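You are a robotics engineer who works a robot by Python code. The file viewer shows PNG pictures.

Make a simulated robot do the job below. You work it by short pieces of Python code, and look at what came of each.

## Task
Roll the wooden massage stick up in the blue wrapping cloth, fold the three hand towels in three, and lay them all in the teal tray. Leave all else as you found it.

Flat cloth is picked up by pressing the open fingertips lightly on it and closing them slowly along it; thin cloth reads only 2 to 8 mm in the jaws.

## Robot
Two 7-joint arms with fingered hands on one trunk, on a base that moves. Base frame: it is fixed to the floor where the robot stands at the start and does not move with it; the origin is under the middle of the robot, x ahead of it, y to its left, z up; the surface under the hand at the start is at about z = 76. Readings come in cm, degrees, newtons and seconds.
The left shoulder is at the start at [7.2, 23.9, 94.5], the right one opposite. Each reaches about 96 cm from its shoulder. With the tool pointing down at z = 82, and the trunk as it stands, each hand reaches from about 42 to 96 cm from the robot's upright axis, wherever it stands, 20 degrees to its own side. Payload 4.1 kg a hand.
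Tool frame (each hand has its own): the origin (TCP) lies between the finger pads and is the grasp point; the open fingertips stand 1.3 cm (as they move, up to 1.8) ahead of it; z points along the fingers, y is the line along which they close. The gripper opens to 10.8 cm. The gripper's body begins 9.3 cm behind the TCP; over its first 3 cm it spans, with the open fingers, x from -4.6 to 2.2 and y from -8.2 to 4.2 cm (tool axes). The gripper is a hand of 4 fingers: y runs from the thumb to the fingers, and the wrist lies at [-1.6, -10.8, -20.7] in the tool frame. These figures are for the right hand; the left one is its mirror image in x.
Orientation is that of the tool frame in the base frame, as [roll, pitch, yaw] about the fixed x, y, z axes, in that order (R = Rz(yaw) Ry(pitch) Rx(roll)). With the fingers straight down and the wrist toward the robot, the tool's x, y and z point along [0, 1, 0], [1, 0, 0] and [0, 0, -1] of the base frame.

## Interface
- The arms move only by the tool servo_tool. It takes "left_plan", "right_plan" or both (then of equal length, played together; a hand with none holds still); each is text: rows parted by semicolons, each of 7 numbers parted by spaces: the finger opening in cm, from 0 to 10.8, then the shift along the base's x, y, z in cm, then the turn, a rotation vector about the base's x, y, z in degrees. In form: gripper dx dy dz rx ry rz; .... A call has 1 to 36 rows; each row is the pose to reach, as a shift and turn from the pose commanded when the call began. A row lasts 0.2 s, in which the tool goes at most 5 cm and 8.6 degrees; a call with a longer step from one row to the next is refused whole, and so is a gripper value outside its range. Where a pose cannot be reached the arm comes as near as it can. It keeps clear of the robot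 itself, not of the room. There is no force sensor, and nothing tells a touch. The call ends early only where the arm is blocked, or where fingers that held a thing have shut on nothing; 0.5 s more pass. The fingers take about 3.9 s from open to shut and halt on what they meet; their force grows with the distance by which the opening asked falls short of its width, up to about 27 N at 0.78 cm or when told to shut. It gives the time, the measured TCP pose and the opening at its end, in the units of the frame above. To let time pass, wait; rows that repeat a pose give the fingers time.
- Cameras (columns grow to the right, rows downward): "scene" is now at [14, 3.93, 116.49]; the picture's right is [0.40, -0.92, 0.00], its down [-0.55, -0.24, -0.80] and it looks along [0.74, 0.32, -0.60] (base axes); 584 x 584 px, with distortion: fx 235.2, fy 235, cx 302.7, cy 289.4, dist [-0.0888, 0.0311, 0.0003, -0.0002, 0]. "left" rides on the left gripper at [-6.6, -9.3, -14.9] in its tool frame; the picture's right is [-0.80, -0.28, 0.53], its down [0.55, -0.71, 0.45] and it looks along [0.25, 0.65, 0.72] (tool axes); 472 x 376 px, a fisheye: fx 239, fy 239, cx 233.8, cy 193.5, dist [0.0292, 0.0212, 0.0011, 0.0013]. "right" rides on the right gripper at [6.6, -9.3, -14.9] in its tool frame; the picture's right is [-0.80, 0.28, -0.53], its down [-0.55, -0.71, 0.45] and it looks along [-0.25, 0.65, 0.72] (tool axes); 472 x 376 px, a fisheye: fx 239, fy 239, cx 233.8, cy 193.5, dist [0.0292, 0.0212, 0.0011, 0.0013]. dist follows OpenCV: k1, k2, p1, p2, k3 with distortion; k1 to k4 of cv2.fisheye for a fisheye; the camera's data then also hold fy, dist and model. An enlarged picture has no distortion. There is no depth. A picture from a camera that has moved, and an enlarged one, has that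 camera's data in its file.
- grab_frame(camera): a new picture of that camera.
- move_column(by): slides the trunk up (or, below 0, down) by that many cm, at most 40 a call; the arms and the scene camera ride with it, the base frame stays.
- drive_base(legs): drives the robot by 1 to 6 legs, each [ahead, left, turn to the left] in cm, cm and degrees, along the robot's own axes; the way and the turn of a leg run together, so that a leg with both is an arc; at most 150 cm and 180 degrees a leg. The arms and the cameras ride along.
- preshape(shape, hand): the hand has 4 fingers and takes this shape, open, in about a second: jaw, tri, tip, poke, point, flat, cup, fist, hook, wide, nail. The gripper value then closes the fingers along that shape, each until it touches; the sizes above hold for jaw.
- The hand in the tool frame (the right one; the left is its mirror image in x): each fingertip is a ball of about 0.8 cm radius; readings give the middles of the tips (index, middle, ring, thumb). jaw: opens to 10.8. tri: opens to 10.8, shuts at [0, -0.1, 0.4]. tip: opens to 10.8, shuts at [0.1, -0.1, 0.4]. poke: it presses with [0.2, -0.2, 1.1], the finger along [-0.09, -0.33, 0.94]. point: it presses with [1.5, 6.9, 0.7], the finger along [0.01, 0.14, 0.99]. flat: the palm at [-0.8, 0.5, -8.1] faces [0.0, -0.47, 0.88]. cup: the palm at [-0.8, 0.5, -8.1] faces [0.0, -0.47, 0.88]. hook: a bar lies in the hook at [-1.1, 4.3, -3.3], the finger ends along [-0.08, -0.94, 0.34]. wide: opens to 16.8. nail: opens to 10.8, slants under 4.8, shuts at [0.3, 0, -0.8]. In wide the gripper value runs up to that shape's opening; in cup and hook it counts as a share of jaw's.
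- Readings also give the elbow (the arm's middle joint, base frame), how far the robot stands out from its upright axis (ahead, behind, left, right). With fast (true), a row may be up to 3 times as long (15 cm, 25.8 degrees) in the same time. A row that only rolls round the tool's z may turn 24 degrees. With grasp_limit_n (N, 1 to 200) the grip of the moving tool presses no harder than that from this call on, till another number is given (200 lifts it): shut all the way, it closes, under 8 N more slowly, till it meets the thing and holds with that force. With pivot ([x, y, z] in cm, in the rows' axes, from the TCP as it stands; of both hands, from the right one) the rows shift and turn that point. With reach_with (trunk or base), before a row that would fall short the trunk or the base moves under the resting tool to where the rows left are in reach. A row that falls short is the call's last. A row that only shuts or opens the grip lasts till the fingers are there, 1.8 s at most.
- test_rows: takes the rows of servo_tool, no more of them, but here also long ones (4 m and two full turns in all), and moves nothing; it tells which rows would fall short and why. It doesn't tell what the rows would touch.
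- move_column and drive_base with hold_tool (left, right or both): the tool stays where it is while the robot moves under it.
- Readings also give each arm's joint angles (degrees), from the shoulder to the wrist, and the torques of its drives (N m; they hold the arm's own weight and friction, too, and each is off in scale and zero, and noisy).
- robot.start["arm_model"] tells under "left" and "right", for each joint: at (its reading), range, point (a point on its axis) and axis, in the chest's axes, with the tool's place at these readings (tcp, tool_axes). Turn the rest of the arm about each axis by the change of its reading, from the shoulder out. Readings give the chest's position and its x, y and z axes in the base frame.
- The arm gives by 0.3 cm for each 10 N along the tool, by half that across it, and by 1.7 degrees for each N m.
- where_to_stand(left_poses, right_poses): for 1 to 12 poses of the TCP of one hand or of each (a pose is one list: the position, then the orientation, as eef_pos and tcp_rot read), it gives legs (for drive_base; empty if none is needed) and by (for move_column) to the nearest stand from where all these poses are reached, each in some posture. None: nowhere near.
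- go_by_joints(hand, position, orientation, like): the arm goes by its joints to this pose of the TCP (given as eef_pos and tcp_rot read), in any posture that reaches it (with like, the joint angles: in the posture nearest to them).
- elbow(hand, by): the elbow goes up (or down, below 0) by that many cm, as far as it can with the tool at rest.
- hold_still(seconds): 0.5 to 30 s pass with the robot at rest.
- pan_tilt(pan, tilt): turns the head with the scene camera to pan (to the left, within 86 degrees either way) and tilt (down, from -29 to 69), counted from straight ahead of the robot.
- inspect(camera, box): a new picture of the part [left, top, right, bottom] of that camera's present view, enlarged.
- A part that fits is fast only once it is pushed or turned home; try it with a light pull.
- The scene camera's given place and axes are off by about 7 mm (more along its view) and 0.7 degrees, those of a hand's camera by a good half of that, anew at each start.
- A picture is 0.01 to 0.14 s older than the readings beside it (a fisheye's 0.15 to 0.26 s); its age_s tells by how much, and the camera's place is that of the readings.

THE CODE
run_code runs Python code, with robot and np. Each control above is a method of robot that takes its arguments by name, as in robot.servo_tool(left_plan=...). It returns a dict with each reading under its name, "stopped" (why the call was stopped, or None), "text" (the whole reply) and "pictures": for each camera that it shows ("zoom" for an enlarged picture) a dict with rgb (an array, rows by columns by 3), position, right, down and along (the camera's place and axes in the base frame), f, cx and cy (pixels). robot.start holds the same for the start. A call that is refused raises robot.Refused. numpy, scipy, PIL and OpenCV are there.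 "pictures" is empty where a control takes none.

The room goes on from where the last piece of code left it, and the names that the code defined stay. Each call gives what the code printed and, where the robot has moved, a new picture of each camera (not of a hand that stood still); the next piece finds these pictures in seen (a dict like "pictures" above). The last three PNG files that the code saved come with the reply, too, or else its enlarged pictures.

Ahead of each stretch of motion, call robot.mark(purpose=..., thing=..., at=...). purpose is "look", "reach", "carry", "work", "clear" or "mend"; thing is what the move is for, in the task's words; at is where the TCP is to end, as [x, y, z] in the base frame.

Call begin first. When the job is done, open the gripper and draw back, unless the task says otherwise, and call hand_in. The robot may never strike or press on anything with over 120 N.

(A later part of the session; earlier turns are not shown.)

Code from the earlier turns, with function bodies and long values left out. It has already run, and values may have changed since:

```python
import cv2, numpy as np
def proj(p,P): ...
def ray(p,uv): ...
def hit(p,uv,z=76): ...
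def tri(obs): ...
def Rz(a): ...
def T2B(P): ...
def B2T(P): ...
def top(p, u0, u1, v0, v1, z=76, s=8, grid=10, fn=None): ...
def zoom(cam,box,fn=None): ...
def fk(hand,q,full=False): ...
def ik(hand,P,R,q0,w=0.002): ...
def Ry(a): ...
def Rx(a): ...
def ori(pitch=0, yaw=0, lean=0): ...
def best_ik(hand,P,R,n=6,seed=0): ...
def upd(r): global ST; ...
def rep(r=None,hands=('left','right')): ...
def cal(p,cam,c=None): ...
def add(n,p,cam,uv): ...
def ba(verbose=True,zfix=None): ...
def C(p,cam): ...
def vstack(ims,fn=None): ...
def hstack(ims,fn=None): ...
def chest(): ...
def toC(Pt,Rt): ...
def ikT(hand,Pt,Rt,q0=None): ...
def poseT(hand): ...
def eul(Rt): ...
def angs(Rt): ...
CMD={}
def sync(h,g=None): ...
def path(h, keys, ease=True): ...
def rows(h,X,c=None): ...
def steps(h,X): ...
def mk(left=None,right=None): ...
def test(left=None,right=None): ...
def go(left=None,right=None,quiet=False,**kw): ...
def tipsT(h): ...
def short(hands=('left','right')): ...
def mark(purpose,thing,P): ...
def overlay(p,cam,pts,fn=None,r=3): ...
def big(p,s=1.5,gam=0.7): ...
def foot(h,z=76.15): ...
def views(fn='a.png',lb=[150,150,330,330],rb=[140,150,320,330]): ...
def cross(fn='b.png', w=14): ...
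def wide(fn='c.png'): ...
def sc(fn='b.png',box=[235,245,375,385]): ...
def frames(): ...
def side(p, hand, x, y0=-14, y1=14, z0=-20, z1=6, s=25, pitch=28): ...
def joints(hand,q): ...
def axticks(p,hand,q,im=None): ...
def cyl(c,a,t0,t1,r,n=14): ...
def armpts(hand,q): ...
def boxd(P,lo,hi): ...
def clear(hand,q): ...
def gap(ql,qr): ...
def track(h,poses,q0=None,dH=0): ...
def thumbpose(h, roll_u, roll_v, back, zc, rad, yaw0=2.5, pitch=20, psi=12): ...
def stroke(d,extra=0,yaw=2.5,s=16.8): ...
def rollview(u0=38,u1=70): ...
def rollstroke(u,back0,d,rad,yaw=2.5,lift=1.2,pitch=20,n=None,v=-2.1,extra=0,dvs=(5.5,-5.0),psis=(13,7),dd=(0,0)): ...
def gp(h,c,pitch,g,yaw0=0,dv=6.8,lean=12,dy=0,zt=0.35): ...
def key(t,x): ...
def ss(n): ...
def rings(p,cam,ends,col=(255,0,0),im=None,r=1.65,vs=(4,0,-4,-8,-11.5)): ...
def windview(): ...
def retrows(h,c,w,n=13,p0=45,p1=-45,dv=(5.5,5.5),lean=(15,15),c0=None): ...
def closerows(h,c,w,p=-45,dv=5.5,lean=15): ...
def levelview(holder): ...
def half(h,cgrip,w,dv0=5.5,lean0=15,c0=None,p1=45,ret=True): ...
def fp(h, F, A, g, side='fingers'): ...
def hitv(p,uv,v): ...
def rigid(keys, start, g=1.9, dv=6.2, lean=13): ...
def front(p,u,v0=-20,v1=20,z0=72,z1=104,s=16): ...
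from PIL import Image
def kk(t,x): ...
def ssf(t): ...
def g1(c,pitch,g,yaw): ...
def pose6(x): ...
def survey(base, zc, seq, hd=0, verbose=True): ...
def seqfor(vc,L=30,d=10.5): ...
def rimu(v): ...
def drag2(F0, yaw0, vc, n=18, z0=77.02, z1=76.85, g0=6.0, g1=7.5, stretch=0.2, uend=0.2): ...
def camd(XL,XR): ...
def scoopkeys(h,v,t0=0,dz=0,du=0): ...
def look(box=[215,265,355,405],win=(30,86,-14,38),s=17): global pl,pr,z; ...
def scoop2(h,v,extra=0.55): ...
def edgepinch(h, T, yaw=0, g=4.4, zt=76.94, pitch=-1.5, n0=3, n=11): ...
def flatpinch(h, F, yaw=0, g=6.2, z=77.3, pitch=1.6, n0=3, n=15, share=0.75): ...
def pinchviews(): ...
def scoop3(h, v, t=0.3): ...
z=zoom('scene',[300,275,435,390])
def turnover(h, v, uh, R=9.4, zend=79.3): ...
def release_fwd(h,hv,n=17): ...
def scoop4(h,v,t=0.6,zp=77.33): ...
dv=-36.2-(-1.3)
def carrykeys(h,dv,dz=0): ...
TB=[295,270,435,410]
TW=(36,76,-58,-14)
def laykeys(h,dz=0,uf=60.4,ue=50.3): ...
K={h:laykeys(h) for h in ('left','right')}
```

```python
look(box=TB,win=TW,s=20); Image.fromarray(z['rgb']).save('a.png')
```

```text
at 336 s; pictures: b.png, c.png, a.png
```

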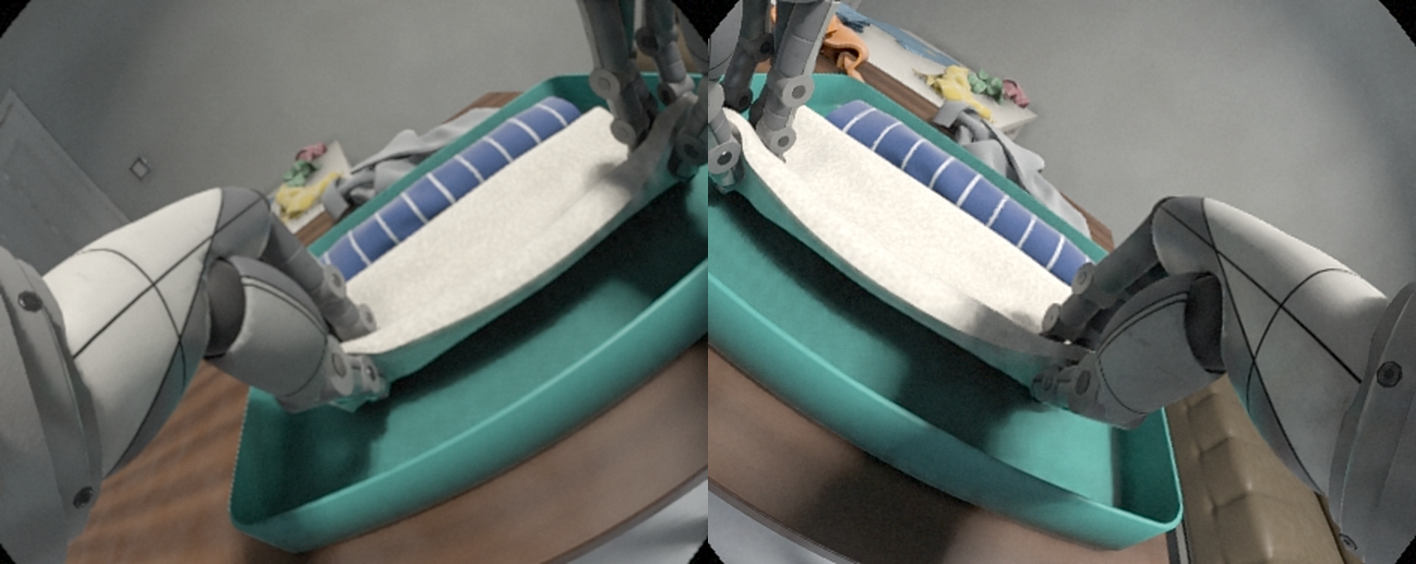

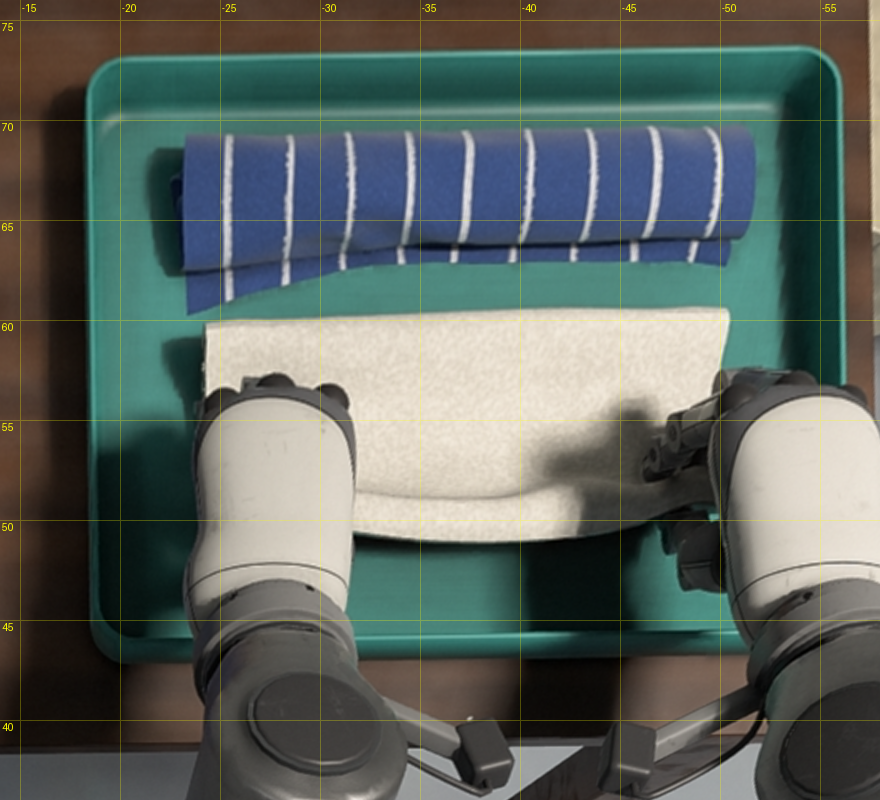

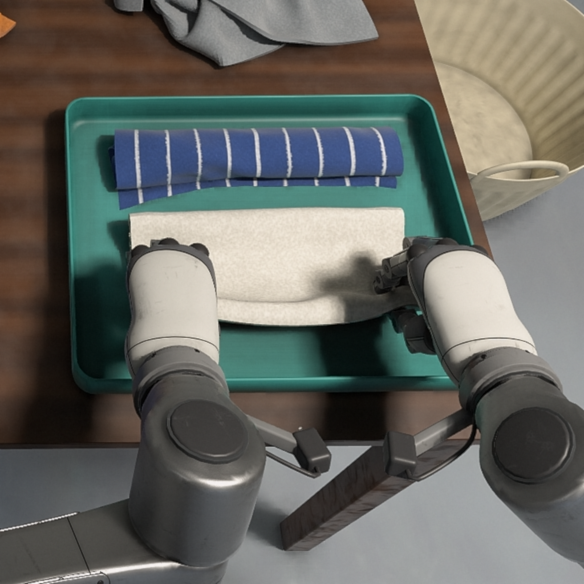

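```python
def relkeys(h,dz=0,du=0):
    c=CMD[h].copy(); v=c[1]
    return [(1,None,None,1.4),kk(2,fp(h,[51.2+du,v,79.8+dz],[18,0.5,0],2.0)),kk(5,fp(h,[51.4+du,v,80.6+dz],[6,0.5,0],3.2)),kk(9,fp(h,[51.5+du,v,81.3+dz],[0,0.5,0],4.8)),kk(13,fp(h,[51.8+du,v+1.5,88+dz],[2,1,0],5.5))]
K={h:relkeys(h) for h in ('left','right')}
test(K['left'],K['right'])
mark('clear','cream hand towel',[48.3,-35,88])
r=go(K['left'],K['right'])
```

```text
rows 13 {'left': (np.float64(2.14), np.float64(4.39)), 'right': (np.float64(2.14), np.float64(4.39))}
every row is in reach
left fingertips at the last pose, as now bent (base frame): [[54.8, -7.7, 87.8], [54.2, -5.8, 87.8], [52.8, -4.3, 88.3], [52.6, -7.4, 87.6]]
right fingertips at the last pose, as now bent (base frame): [[61.0, -24.3, 87.8], [61.9, -25.8, 87.8], [61.8, -27.8, 88.3], [59.6, -25.8, 87.9]]
t 339.6 left P [ 48.22 -25.18  88.33] A [ 1.9  0.9 -0.1] err [-0.02 -0.02  0.06] w 5.4 cmd 5.5 q [ 12   0 -70  98 -26 -91  72] tq [ 8.78 -9.64  1.72  8.63 -1.67  0.31  0.  ]
     tool tips [[-0.88, 3.57, 0.45], [1.08, 3.41, 0.42], [2.8, 3.56, -0.06], [0.27, -3.59, 0.34]] tip z [87.2  87.22 87.7  87.07]
t 339.6 right P [ 48.15 -44.83  88.27] A [2.2 0.9 0.3] err [-0.09  0.03  0.  ] w 5.4 cmd 5.5 q [ 30  73 -96 124 -19 -57 111] tq [ 9.51 11.89  6.14  5.84 -1.1  -0.11  0.14]
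     tool tips [[0.92, 3.49, 0.41], [-0.93, 3.49, 0.42], [-2.8, 3.57, 0.04], [-0.31, -3.48, 0.36]] tip z [87.2  87.18 87.55 86.98]
at 340 s; pictures: scene, right, left
```

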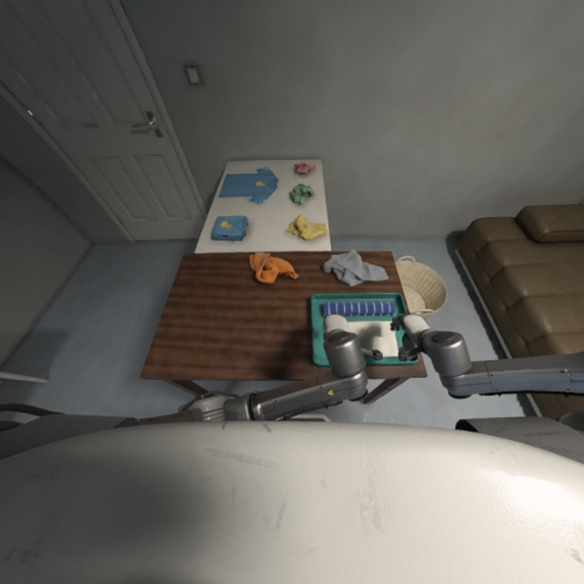

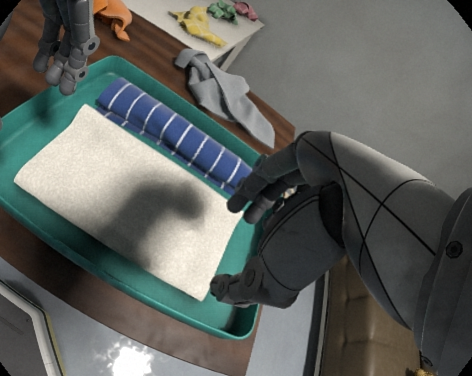

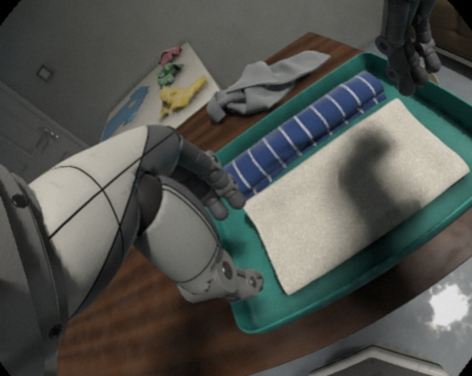

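```python
look(box=TB,win=TW,s=20)
zo=zoom('scene',[243,240,305,292],'a.png')
```

```text
at 340 s; pictures: b.png, c.png, a.png
```

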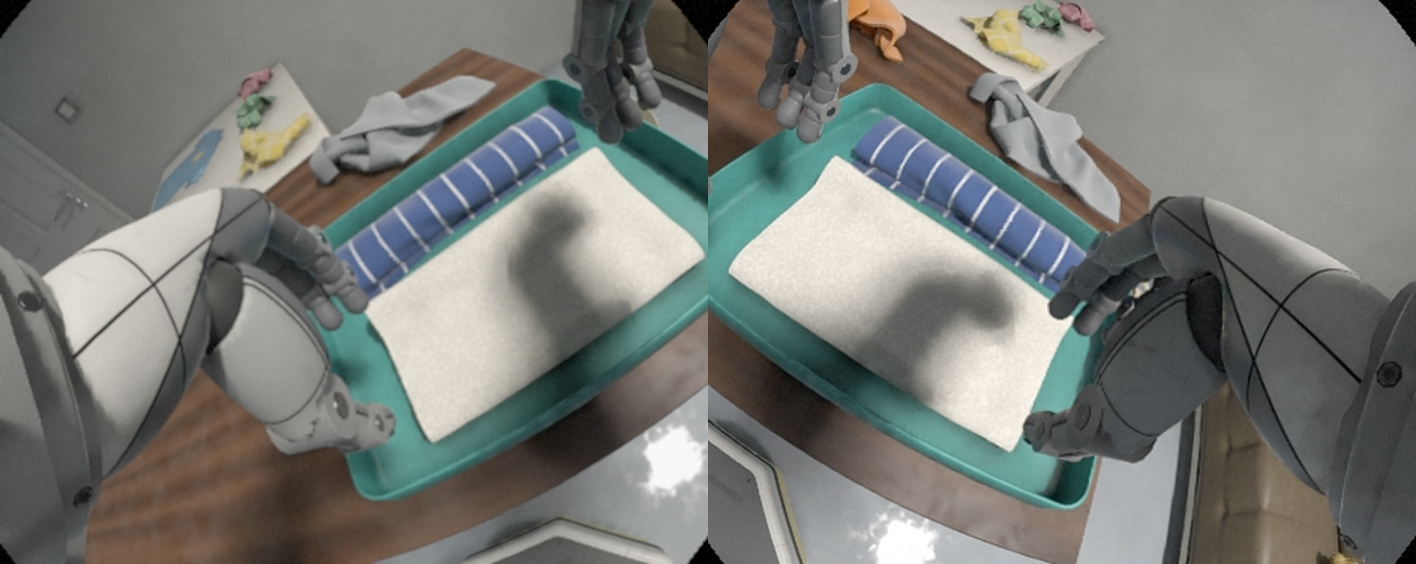

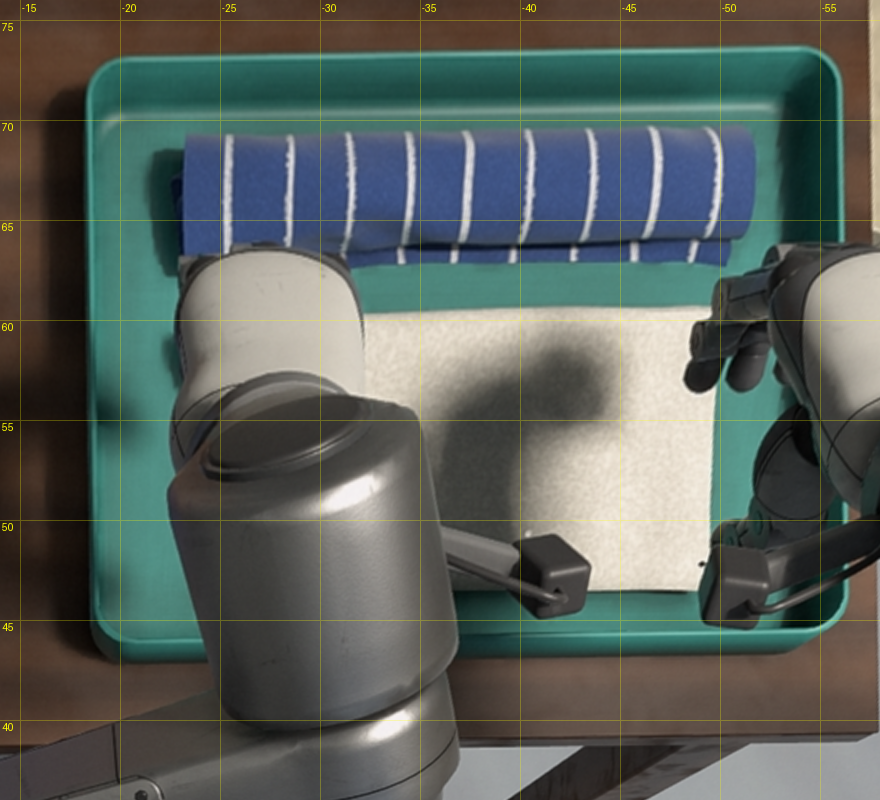

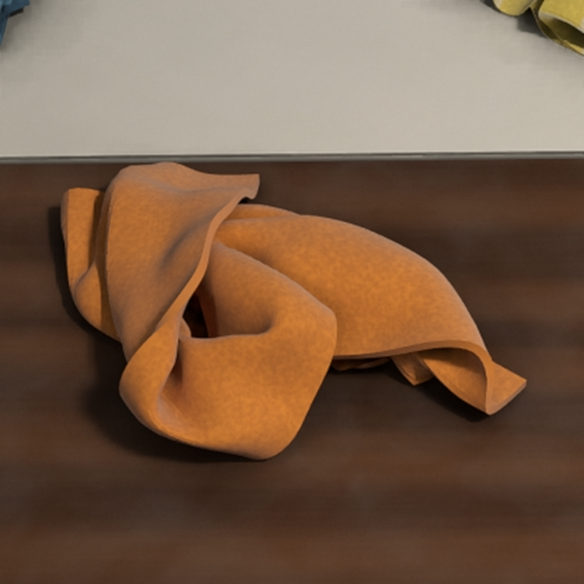

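```python
KL=[(6,[52,-10,92],[4,-4,0],5.5),(15,[70,10,90],[8,-15,0],5.5)]
KR=[(6,[53,-36,91.5],[4,8,0],5.5),(15,[71,-21,89],[8,20,0],5.5)]
print(camd(path('left',KL),path('right',KR))); test(KL,KR)
mark('reach','orange hand towel',[70.5,-5.5,89.5])
r=go(KL,KR)
```

```text
[ 7.3  8.6 10.2 11.9 13.6 15.1 16.4 17.7 19.1 20.5 21.8 23.  24.  24.8 25.2]
rows 15 {'left': (np.float64(3.69), np.float64(1.59)), 'right': (np.float64(3.22), np.float64(1.72))}
every row is in reach
left fingertips at the last pose, as now bent (base frame): [[65.7, 33.0, 90.1], [65.6, 34.9, 90.1], [65.5, 36.7, 90.5], [58.7, 33.6, 89.2]]
right fingertips at the last pose, as now bent (base frame): [[75.9, 7.9, 89.1], [77.1, 6.5, 89.1], [78.3, 5.1, 89.5], [71.4, 2.5, 88.2]]
t 343.6 left P [69.96  9.96 89.96] A [  7.8 -14.8   0. ] err [-0.04 -0.04 -0.04] w 5.4 cmd 5.5 q [ 20  45 -47 102  14 -47  47] tq [15.63  8.64  6.39  6.13 -1.54  0.65  0.05]
     tool tips [[-0.88, 3.57, 0.45], [1.08, 3.41, 0.42], [2.8, 3.56, -0.06], [0.27, -3.59, 0.34]] tip z [89.2  89.21 89.7  88.34]
t 343.6 right P [ 70.97 -21.01  89.  ] A [ 7.8 19.9 -0.1] err [-0.03 -0.01  0.  ] w 5.41 cmd 5.5 q [ 54  39 -94  95   3 -47  92] tq [20.25  5.25 10.23  2.81 -1.1   0.06  0.03]
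     tool tips [[0.92, 3.49, 0.41], [-0.93, 3.49, 0.42], [-2.8, 3.57, 0.04], [-0.31, -3.48, 0.36]] tip z [88.27 88.26 88.65 87.37]
at 344 s; pictures: scene, right, left
```

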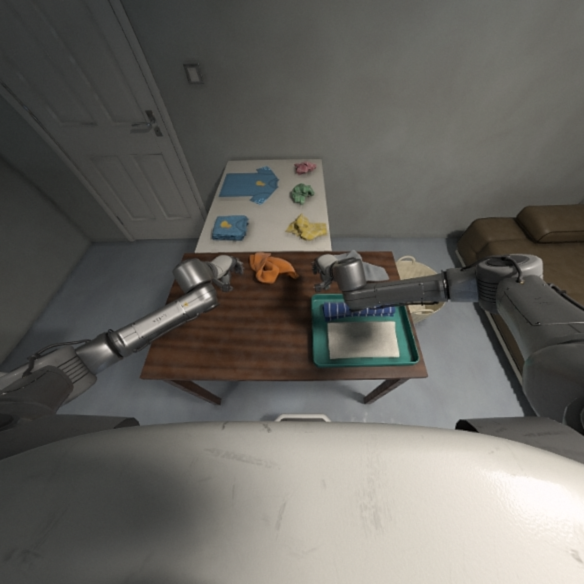

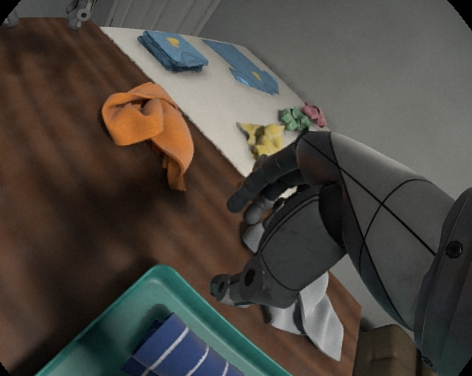

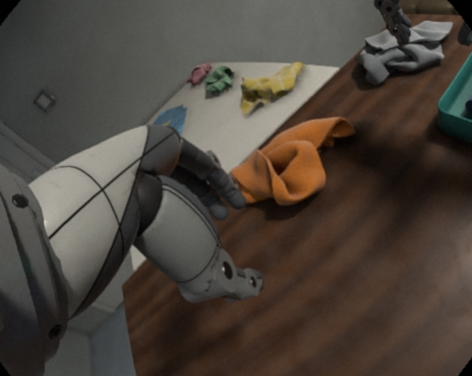

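```python
pl=robot.grab_frame(camera='left')['pictures']['left']; pr=robot.grab_frame(camera='right')['pictures']['right']
hstack([big(pl),big(pr)],'b.png')
def zoomat(cam,P,w,p=None):
    p=p or {'left':pl,'right':pr}[cam]
    c=proj(C(p,cam),T2B(np.array(P,float)))
    c=np.ravel(c); H,W=p['rgb'].shape[:2]
    x0=np.clip(c[0]-w/2,0,W-w); y0=np.clip(c[1]-w/2,0,H-w)
    return zoom(cam,[x0,y0,x0+w,y0+w])
zl=zoomat('left',[86,-2,78],170); zr=zoomat('right',[86,-2,78],170)
hstack([big(zl,1.6,0.8),big(zr,1.6,0.8)],'a.png')
```

```text
at 344 s; pictures: b.png, a.png
```

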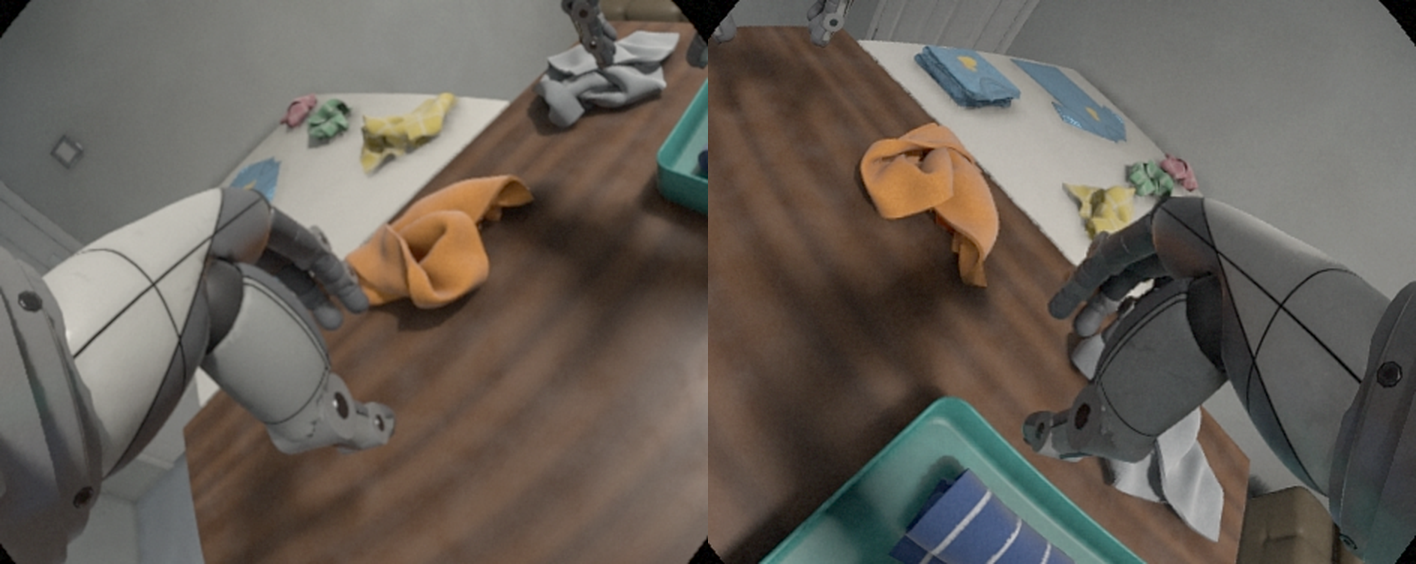

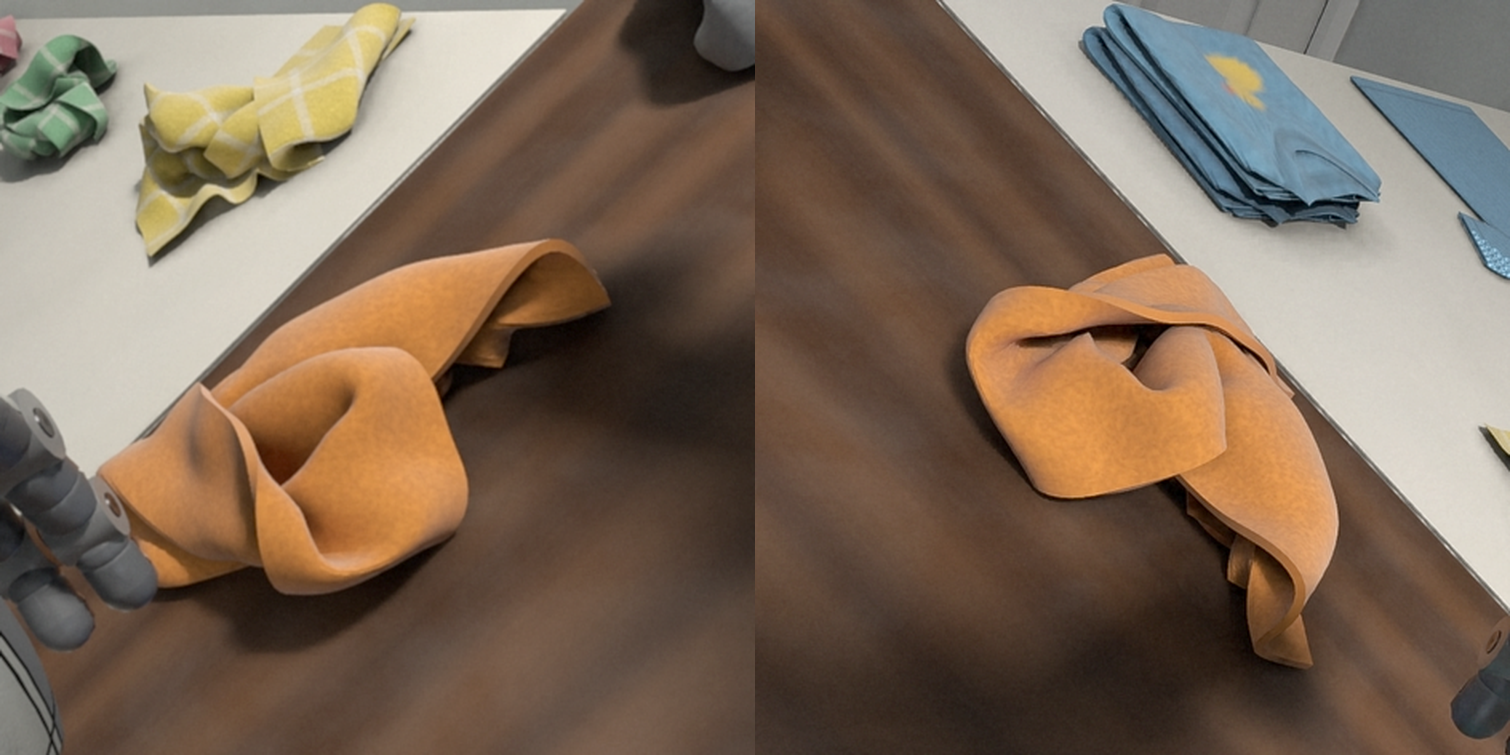

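```python
zs=zoom('scene',[272,255,312,295]); zl2=zoomat('left',[83,-10,77],70); zr2=zoomat('right',[83,-10,77],80)
hstack([Image.fromarray(zs['rgb']).resize((590,590)),big(zl2,1.25,0.8),big(zr2,1.25,0.8)],'a.png')
print(zs['rgb'].shape,zl2['rgb'].shape)
def T3(*obs):
    X,e=tri([(C(p,c),uv) for p,c,uv in obs]); return B2T(X).round(1),e
print('K1',T3((zo,'scene',(527,381)),(zr,'right',((1313-755)/1.6,667/1.6))))
print('wallbot',T3((zo,'scene',(489,414)),(zr,'right',((1256-755)/1.6,657/1.6)),(zl,'left',(608/1.6,304/1.6))))
print('arch',T3((zo,'scene',(484,352)),(zr,'right',((1303-755)/1.6,592/1.6)),(zl,'left',(556/1.6,243/1.6))))
print('K2',T3((zo,'scene',(258,176)),(zr,'right',((1292-755)/1.6,395/1.6))))
print('inner',T3((zo,'scene',(414,384)),(zr,'right',((1229-755)/1.6,580/1.6)),(zl,'left',(503/1.6,367/1.6))))
```

```text
(584, 584, 3) (472, 472, 3)
K1 (array([ 82.9, -13.1,  76.4]), [0.06, 0.06])
wallbot (array([ 80.6, -11.5,  77. ]), [0.12, 0.1, 0.09])
arch (array([ 81.7, -11.2,  80.1]), [0.11, 0.09, 0.03])
K2 (array([95.7,  0.6, 76.6]), [0.04, 0.04])
inner (array([82.6, -7.8, 76.5]), [0.04, 0.1, 0.1])
at 344 s; pictures: a.png
```

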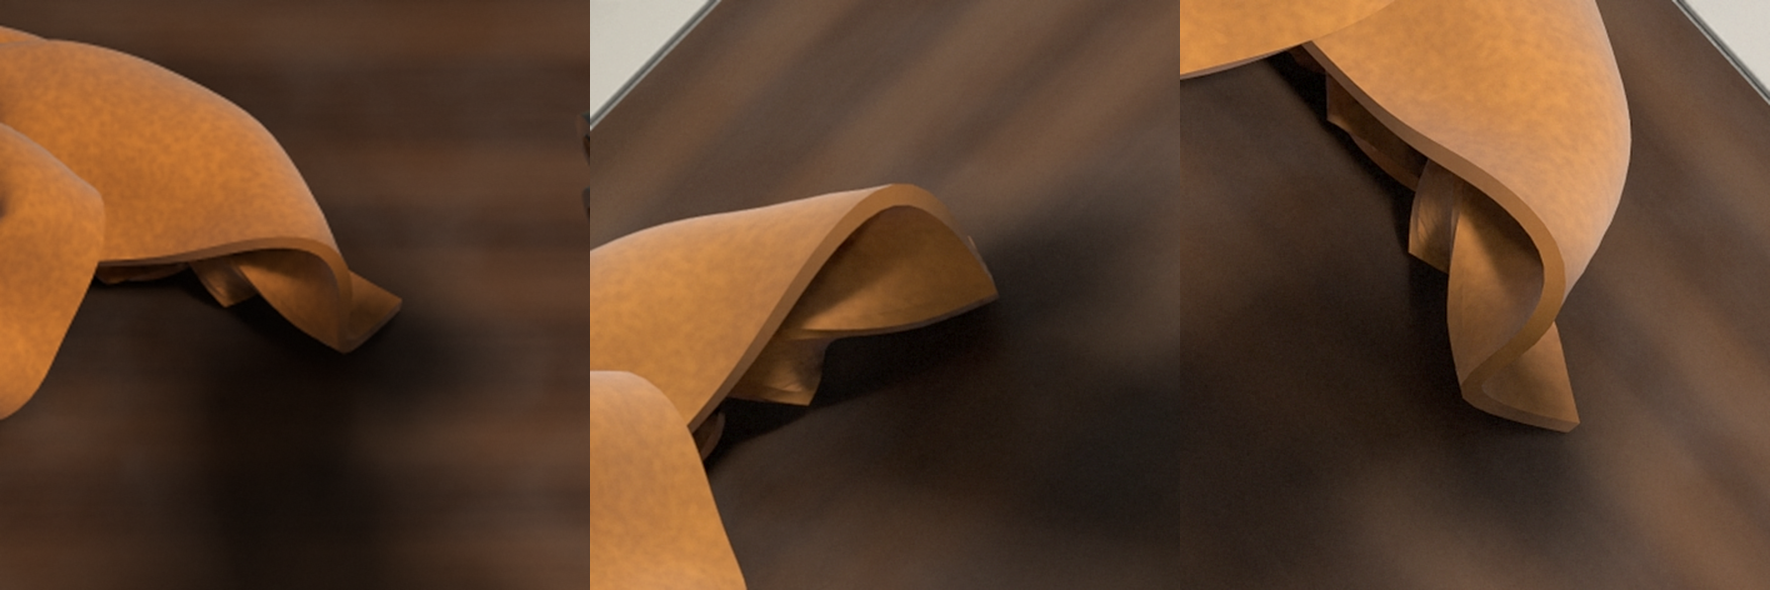

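```python
def H(p,cam,uv,zz): return B2T(np.ravel(hit(C(p,cam),uv,zz))).round(1)
k=584/590
for uv in ((345,352),(300,325),(258,290),(243,270)): print('scene fold',H(zs,'scene',(uv[0]*k,uv[1]*k),76.9))
for uv in ((998,297),(900,326),(800,338)): print('left fold',H(zl2,'left',((uv[0]-590)/1.25,uv[1]/1.25),76.9))
for uv in ((1465,398),(1450,320),(1452,250),(1460,190)): print('right fold',H(zr2,'right',((uv[0]-1180)/1.25,uv[1]/1.25),76.9))
for uv in ((352,272),(330,235),(300,180),(260,125)): print('outer',H(zs,'scene',(uv[0]*k,uv[1]*k),77.8))
G=np.r_[81.9,-10.7,78.1,5,-45,0,5.6]
for zc in (138,132,128):
    print(zc); survey((6.84,-14.44),zc,{'left':[('hov',G+[0,0,6,0,0,0,0]),('grip',G),('up',np.r_[72,-6,100,15,-35,0]),('hang',np.r_[62,0,120,30,-30,0])]})
```

```text
scene fold [ 80.6 -11.4  76.9]
scene fold [ 81.6 -10.1  76.9]
scene fold [82.9 -8.8 76.9]
scene fold [83.6 -8.3 76.9]
left fold [ 80.6 -11.6  76.9]
left fold [ 82.  -10.2  76.9]
left fold [83.9 -9.1 76.9]
right fold [ 80.7 -11.4  76.9]
right fold [81.9 -9.8 76.9]
right fold [83.3 -8.4 76.9]
right fold [84.8 -7.1 76.9]
outer [ 82.9 -11.6  77.8]
outer [ 84.3 -10.9  77.8]
outer [ 86.4 -10.   77.8]
outer [88.5 -8.7 77.8]
138
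l hov      [ 45.  15. -51.  56.  51. -36.  -8.] e 0.0 tab 22.9 tray 22.1 W [ 74.1  -0.7 103.8]
l grip     [ 49.   8. -51.  36.  65. -28. -26.] e 0.0 tab 16.1 tray 18.1 W [74.1 -0.7 97.8]
l up       [ 22.  20. -29. 108.  24. -63.   9.] e 0.0 tab 23.7 tray 33.5 W [ 60.    4.4 117.2]
l hang     [ 46.  74. -68. 141.  -0. -47.  82.] e 0.0 tab 44.5 tray 49.2 W [ 45.7  11.3 132.5]
132
l hov      [ 46.  20. -50.  68.  48. -44.  -1.] e 0.0 tab 23.2 tray 21.5 W [ 74.1  -0.7 103.8]
l grip     [ 46.  16. -52.  56.  52. -36.  -8.] e 0.0 tab 16.9 tray 16.6 W [74.1 -0.7 97.8]
l up       [ 29.  29. -35. 114.  28. -65.  20.] e 0.0 tab 21.0 tray 33.8 W [ 60.    4.4 117.2]
l hang     [  36.  -15.   12.  141.   13. -112.  -19.] e 1.8 tab 19.6 tray 20.1 W [ 47.5  10.9 132.3]
128
l hov      [ 47.  22. -48.  73.  47. -49.   2.] e 0.0 tab 20.9 tray 21.3 W [ 74.1  -0.7 103.8]
l grip     [ 45.  18. -50.  64.  49. -42.  -3.] e 0.0 tab 17.1 tray 16.3 W [74.1 -0.7 97.8]
l up       [ 33.  31. -35. 117.  30. -69.  24.] e 0.0 tab 18.5 tray 33.6 W [ 60.    4.4 117.2]
l hang     [  39.   -1.    5.  141.   24. -112.   -0.] e 2.4 tab 17.0 tray 23.0 W [ 48.4  11.1 132.6]
at 344 s; pictures: none, as the robot has not moved
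```

```python
G=np.r_[82.1,-10.7,78.05,3,-48,0,5.4]
KL=[(9,[79.5,-5.5,87.5],[4,-40,0],5.4),(13,G[:3]+[0,0,4.5],G[3:6],5.4),kk(17,G)]
KR=[(10,[63,-27,93],[15,20,0],5.5),(17,[60,-29,95],[20,20,0],5.5)]
print(camd(path('left',KL),path('right',KR))); test(KL,KR)
mark('reach','orange hand towel',G[:3])
r=go(KL,KR)
```

```text
[25.  24.7 24.5 24.4 24.6 25.  25.8 26.6 27.6 28.4 29.3 30.5 31.6 32.7 33.8 34.7 35.2]
rows 17 {'left': (np.float64(2.5), np.float64(3.44)), 'right': (np.float64(1.33), np.float64(0.88))}
every row is in reach
left fingertips at the last pose, as now bent (base frame): [[83.4, 16.0, 77.9], [84.3, 17.7, 77.9], [85.2, 19.2, 78.3], [77.7, 20.3, 77.6]]
right fingertips at the last pose, as now bent (base frame): [[68.3, -3.5, 95.9], [69.5, -4.9, 95.8], [70.7, -6.3, 96.3], [64.0, -8.7, 93.5]]
t 348.5 left P [ 82.14 -10.99  77.77] A [  3.1 -47.8   0. ] err [ 0.04 -0.29 -0.28] w 5.41 cmd 5.4 q [ 56   3 -61  20  92 -27 -45] tq [25.98  1.91  2.44  2.9  -0.46  0.55  0.05]
     tool tips [[-0.88, 3.57, 0.45], [1.08, 3.41, 0.42], [2.8, 3.56, -0.06], [0.27, -3.59, 0.34]] tip z [76.71 76.74 77.22 76.44]
t 348.5 right P [ 59.97 -29.04  95.05] A [19.7 20.  -0.1] err [-0.03 -0.04  0.05] w 5.41 cmd 5.5 q [ 39  57 -90 119 -25 -54 100] tq [13.7   7.81  7.32  6.29 -1.06 -0.06  0.03]
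     tool tips [[0.92, 3.49, 0.41], [-0.93, 3.49, 0.42], [-2.8, 3.57, 0.04], [-0.31, -3.48, 0.36]] tip z [95.04 95.03 95.42 92.74]
at 349 s; pictures: scene, right, left
```

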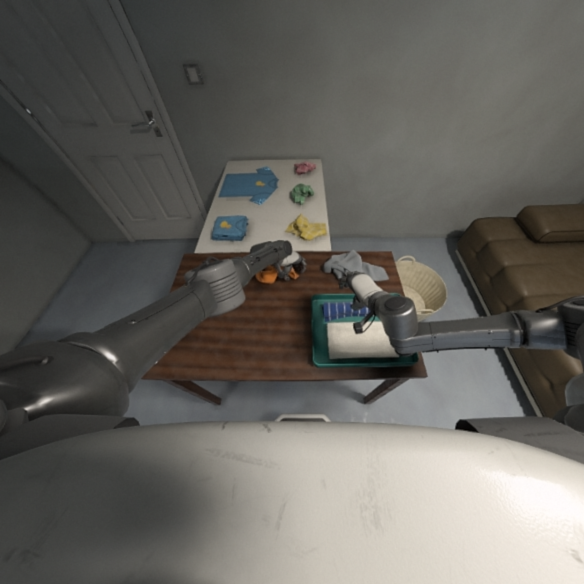

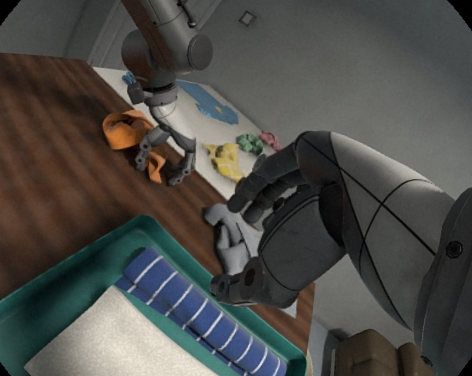

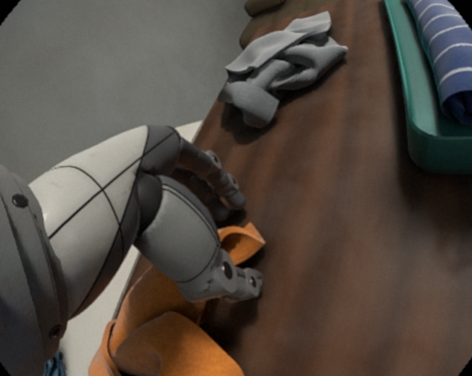

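```python
pl=robot.grab_frame(camera='left')['pictures']['left']; pr=robot.grab_frame(camera='right')['pictures']['right']
zl2=zoomat('left',[82,-10.7,78],130); zr2=zoomat('right',[82,-10.7,78],90)
hstack([big(zl2,1.5,0.8),big(zr2,1.5,0.8)],'a.png')
```

```text
at 349 s; pictures: a.png
```

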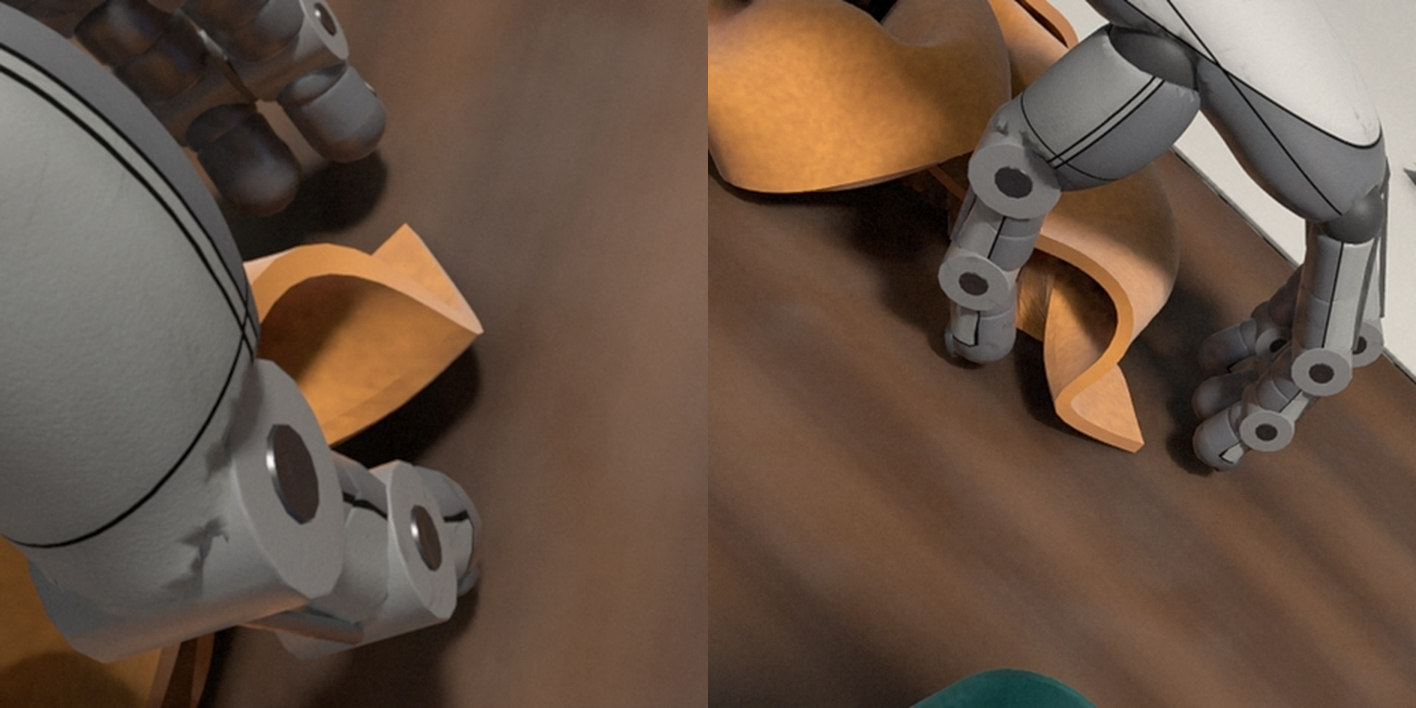

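```python
r=go([(11,None,None,0)],None,grasp_limit_n=10)
KL=[(4,[80.5,-9.5,85],[6,-46,0],0),(11,[73,-5,103],[15,-38,0],0),(18,[66,-1,121],[25,-30,0],0)]
test(KL,None)
if not r['stopped']:
    mark('work','orange hand towel',[66,-1,121])
    r=go(KL,None)
```

```text
t 353.0 left P [ 82.14 -10.99  77.77] A [  3.1 -47.8   0. ] err [ 0.04 -0.29 -0.28] w 0.91 cmd 0.0 q [ 56   3 -61  20  92 -27 -45] tq [25.52  2.62  2.21  3.2  -0.49  0.54  0.04]
     tool tips [[-0.74, 1.14, 0.35], [0.87, 1.16, 0.37], [2.72, 0.78, 0.13], [-0.07, -0.71, 0.05]] tip z [76.68 76.66 76.88 76.88]
rows 18 {'left': (np.float64(3.46), np.float64(2.24))}
every row is in reach
left fingertips at the last pose, as now bent (base frame): [[63.2, 20.9, 121.1], [63.6, 22.7, 121.3], [63.4, 24.4, 121.3], [61.6, 21.9, 120.6]]
t 357.1 left P [ 65.96  -1.05 121.  ] A [ 25.  -30.    0.2] err [-0.04 -0.05  0.  ] w 0.68 cmd 0.0 q [ 36  56 -42 138  25 -63  51] tq [16.55  8.32  6.95  3.3  -1.68  0.79  0.03]
     tool tips [[-0.92, 0.99, 0.39], [0.96, 1.12, 0.36], [2.71, 0.67, -0.02], [-0.08, -0.62, 0.21]] tip z [120.26 120.35 120.51 119.75]
at 357 s; pictures: scene, left
```

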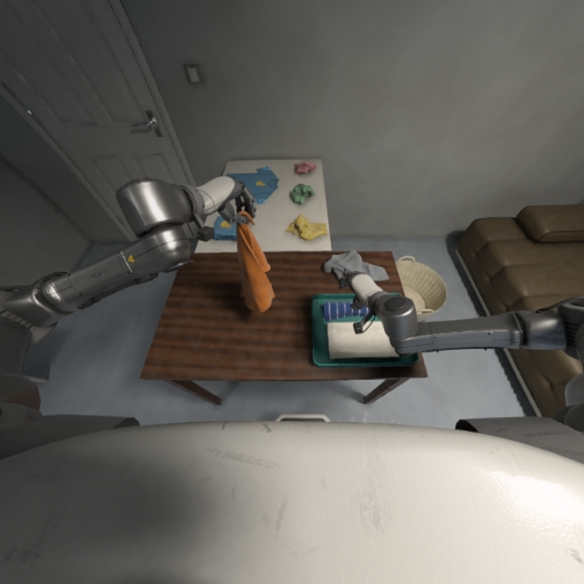

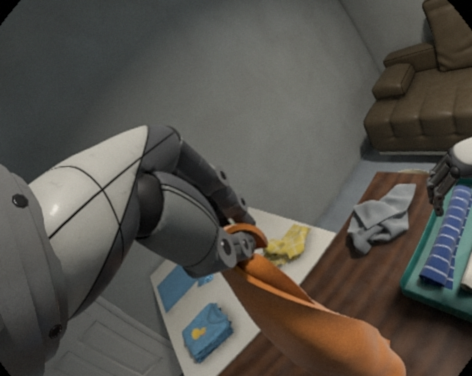

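```python
pl=robot.grab_frame(camera='left')['pictures']['left']; pr=robot.grab_frame(camera='right')['pictures']['right']
hstack([big(pl),big(pr)],'b.png')
zs=zoom('scene',[190,170,340,320],'a.png')
```

```text
at 361 s; pictures: b.png, a.png
```

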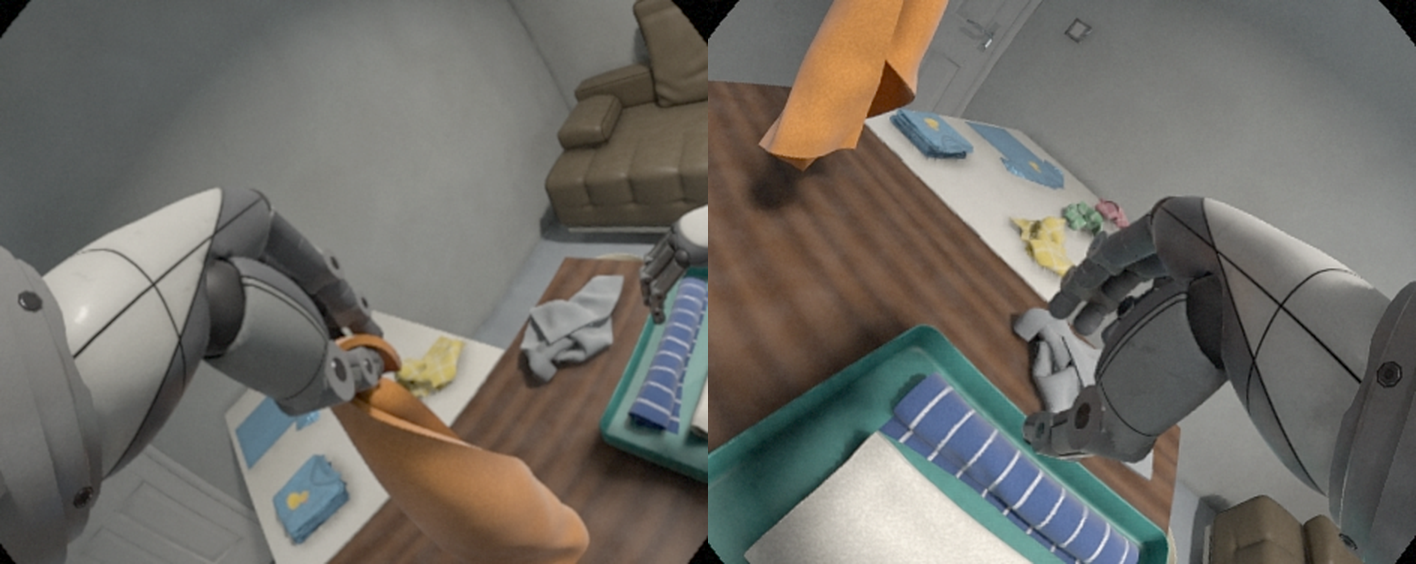

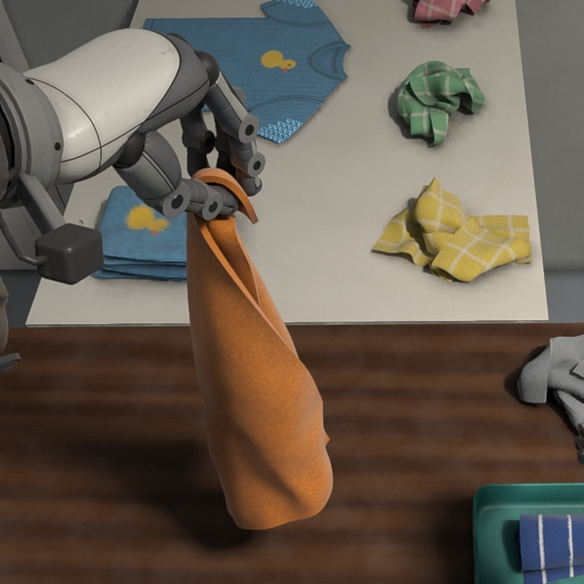

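```python
zr=zoom('right',[20,0,180,130]); zs=zoom('scene',[215,200,305,320])
hstack([big(zr,1.6,0.8),big(zs,1.3,0.9)],'a.png'); print(zr['rgb'].shape,zs['rgb'].shape)
print(B2T(np.array(C(zr,'right')['position'])))
```

```text
(472, 472, 3) (584, 584, 3)
[ 45.01 -27.51 105.84]
at 364 s; pictures: a.png
```

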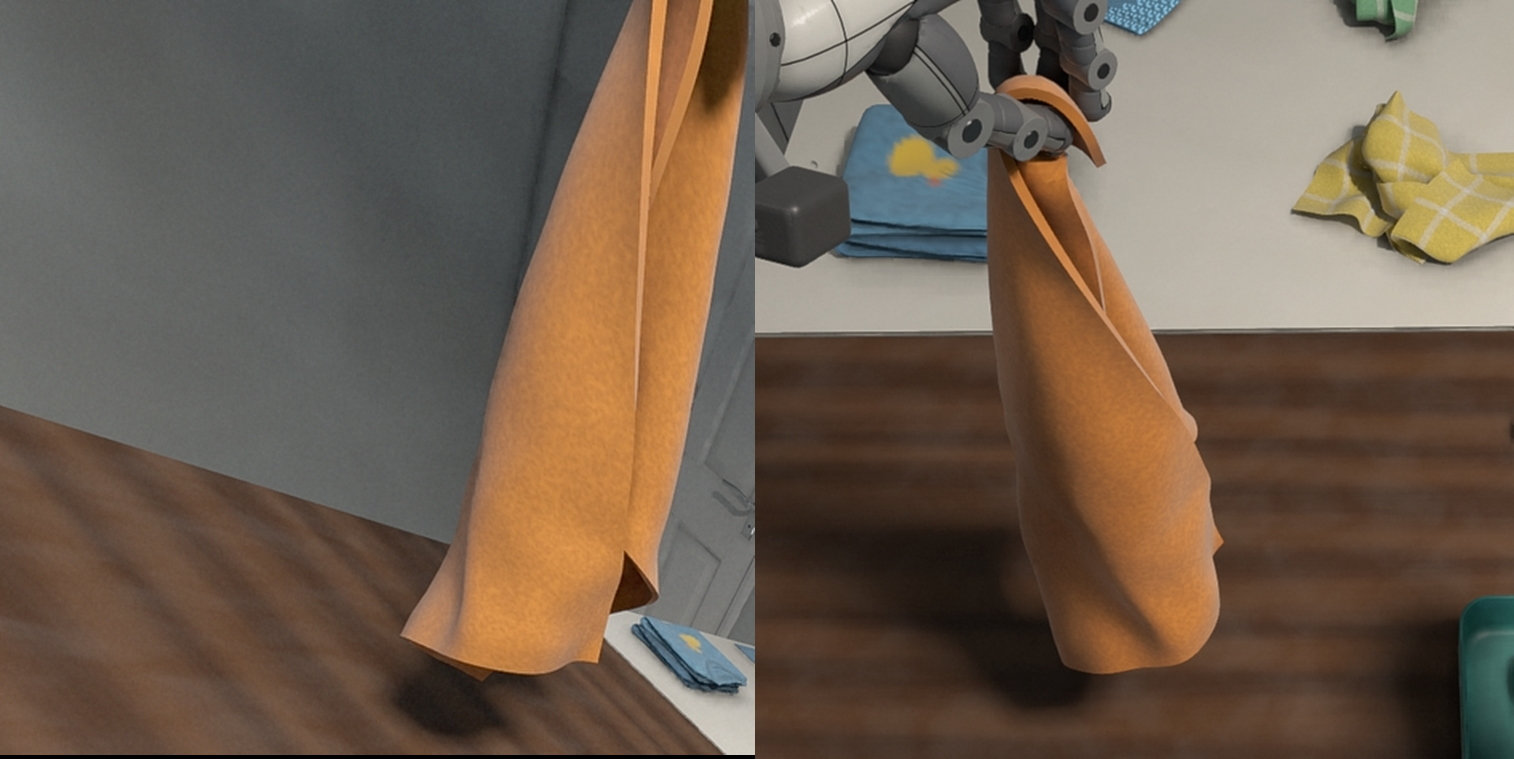

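```python
zr=zoom('right',[25,20,145,125]); zs=zoom('scene',[232,255,287,320])
hstack([big(zr,1.6,0.8),big(zs,1.3,0.9)],'a.png')
```

```text
at 366 s; pictures: a.png
```

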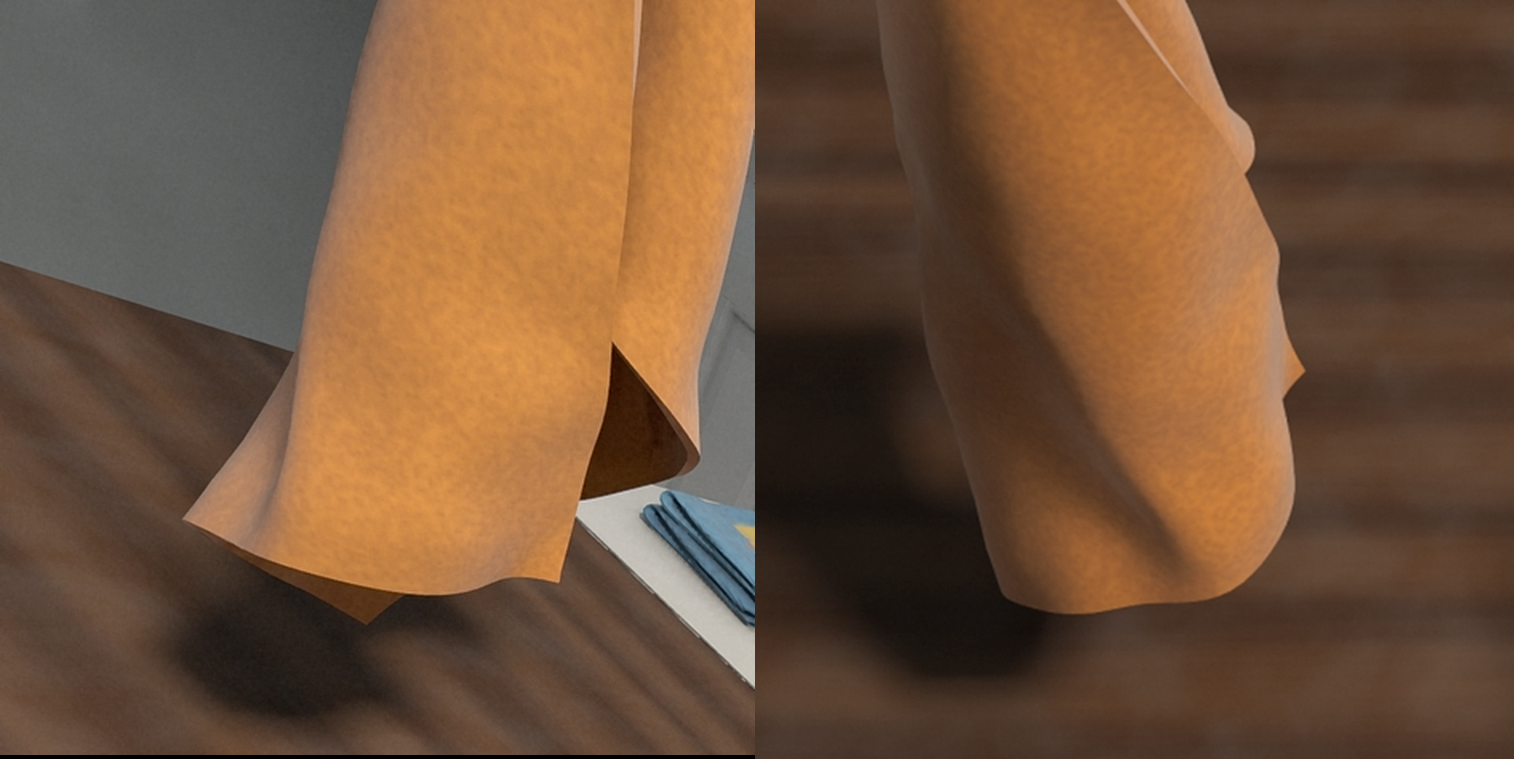

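```python
R_=lambda x,y:(zr,'right',(x/1.6,y/1.6)); S_=lambda x,y:(zs,'scene',((x-755)/1.3,y/1.3))
print('Z',T3(R_(560,583),S_(1305,371)))
print('fold',T3(R_(185,520),S_(1005,597)))
for a in ((515,578),(470,592),(400,593),(330,580)):
    best=min(((T3(R_(*a),S_(*b)),b) for b in [(1285,398),(1290,440),(1294,480),(1288,520),(1275,555),(1250,583),(1220,598),(1180,603),(1140,605),(1100,611),(1060,613)]),key=lambda t:t[0][1][0]); print(a,best)
print('flute',T3(R_(698,465),S_(1253,150)))
print('cross',T3(R_(612,343),S_(1246,174)))
```

```text
Z (array([66.2, -4.9, 91.4]), [0.06, 0.06])
fold (array([61.5,  4.5, 85.9]), [0.03, 0.03])
(515, 578) ((array([65.4, -4.2, 91. ]), [0.1, 0.1]), (1285, 398))
(470, 592) ((array([64.1, -4.4, 90.4]), [0.24, 0.24]), (1290, 440))
(400, 593) ((array([61.7, -4.6, 90.1]), [0.01, 0.01]), (1288, 520))
(330, 580) ((array([60.3, -4.3, 90.2]), [0.19, 0.19]), (1275, 555))
flute (array([70.9, -3.6, 96.3]), [0.26, 0.26])
cross (array([66.8, -3.8, 99.2]), [0.45, 0.45])
at 366 s; pictures: none, as the robot has not moved
```

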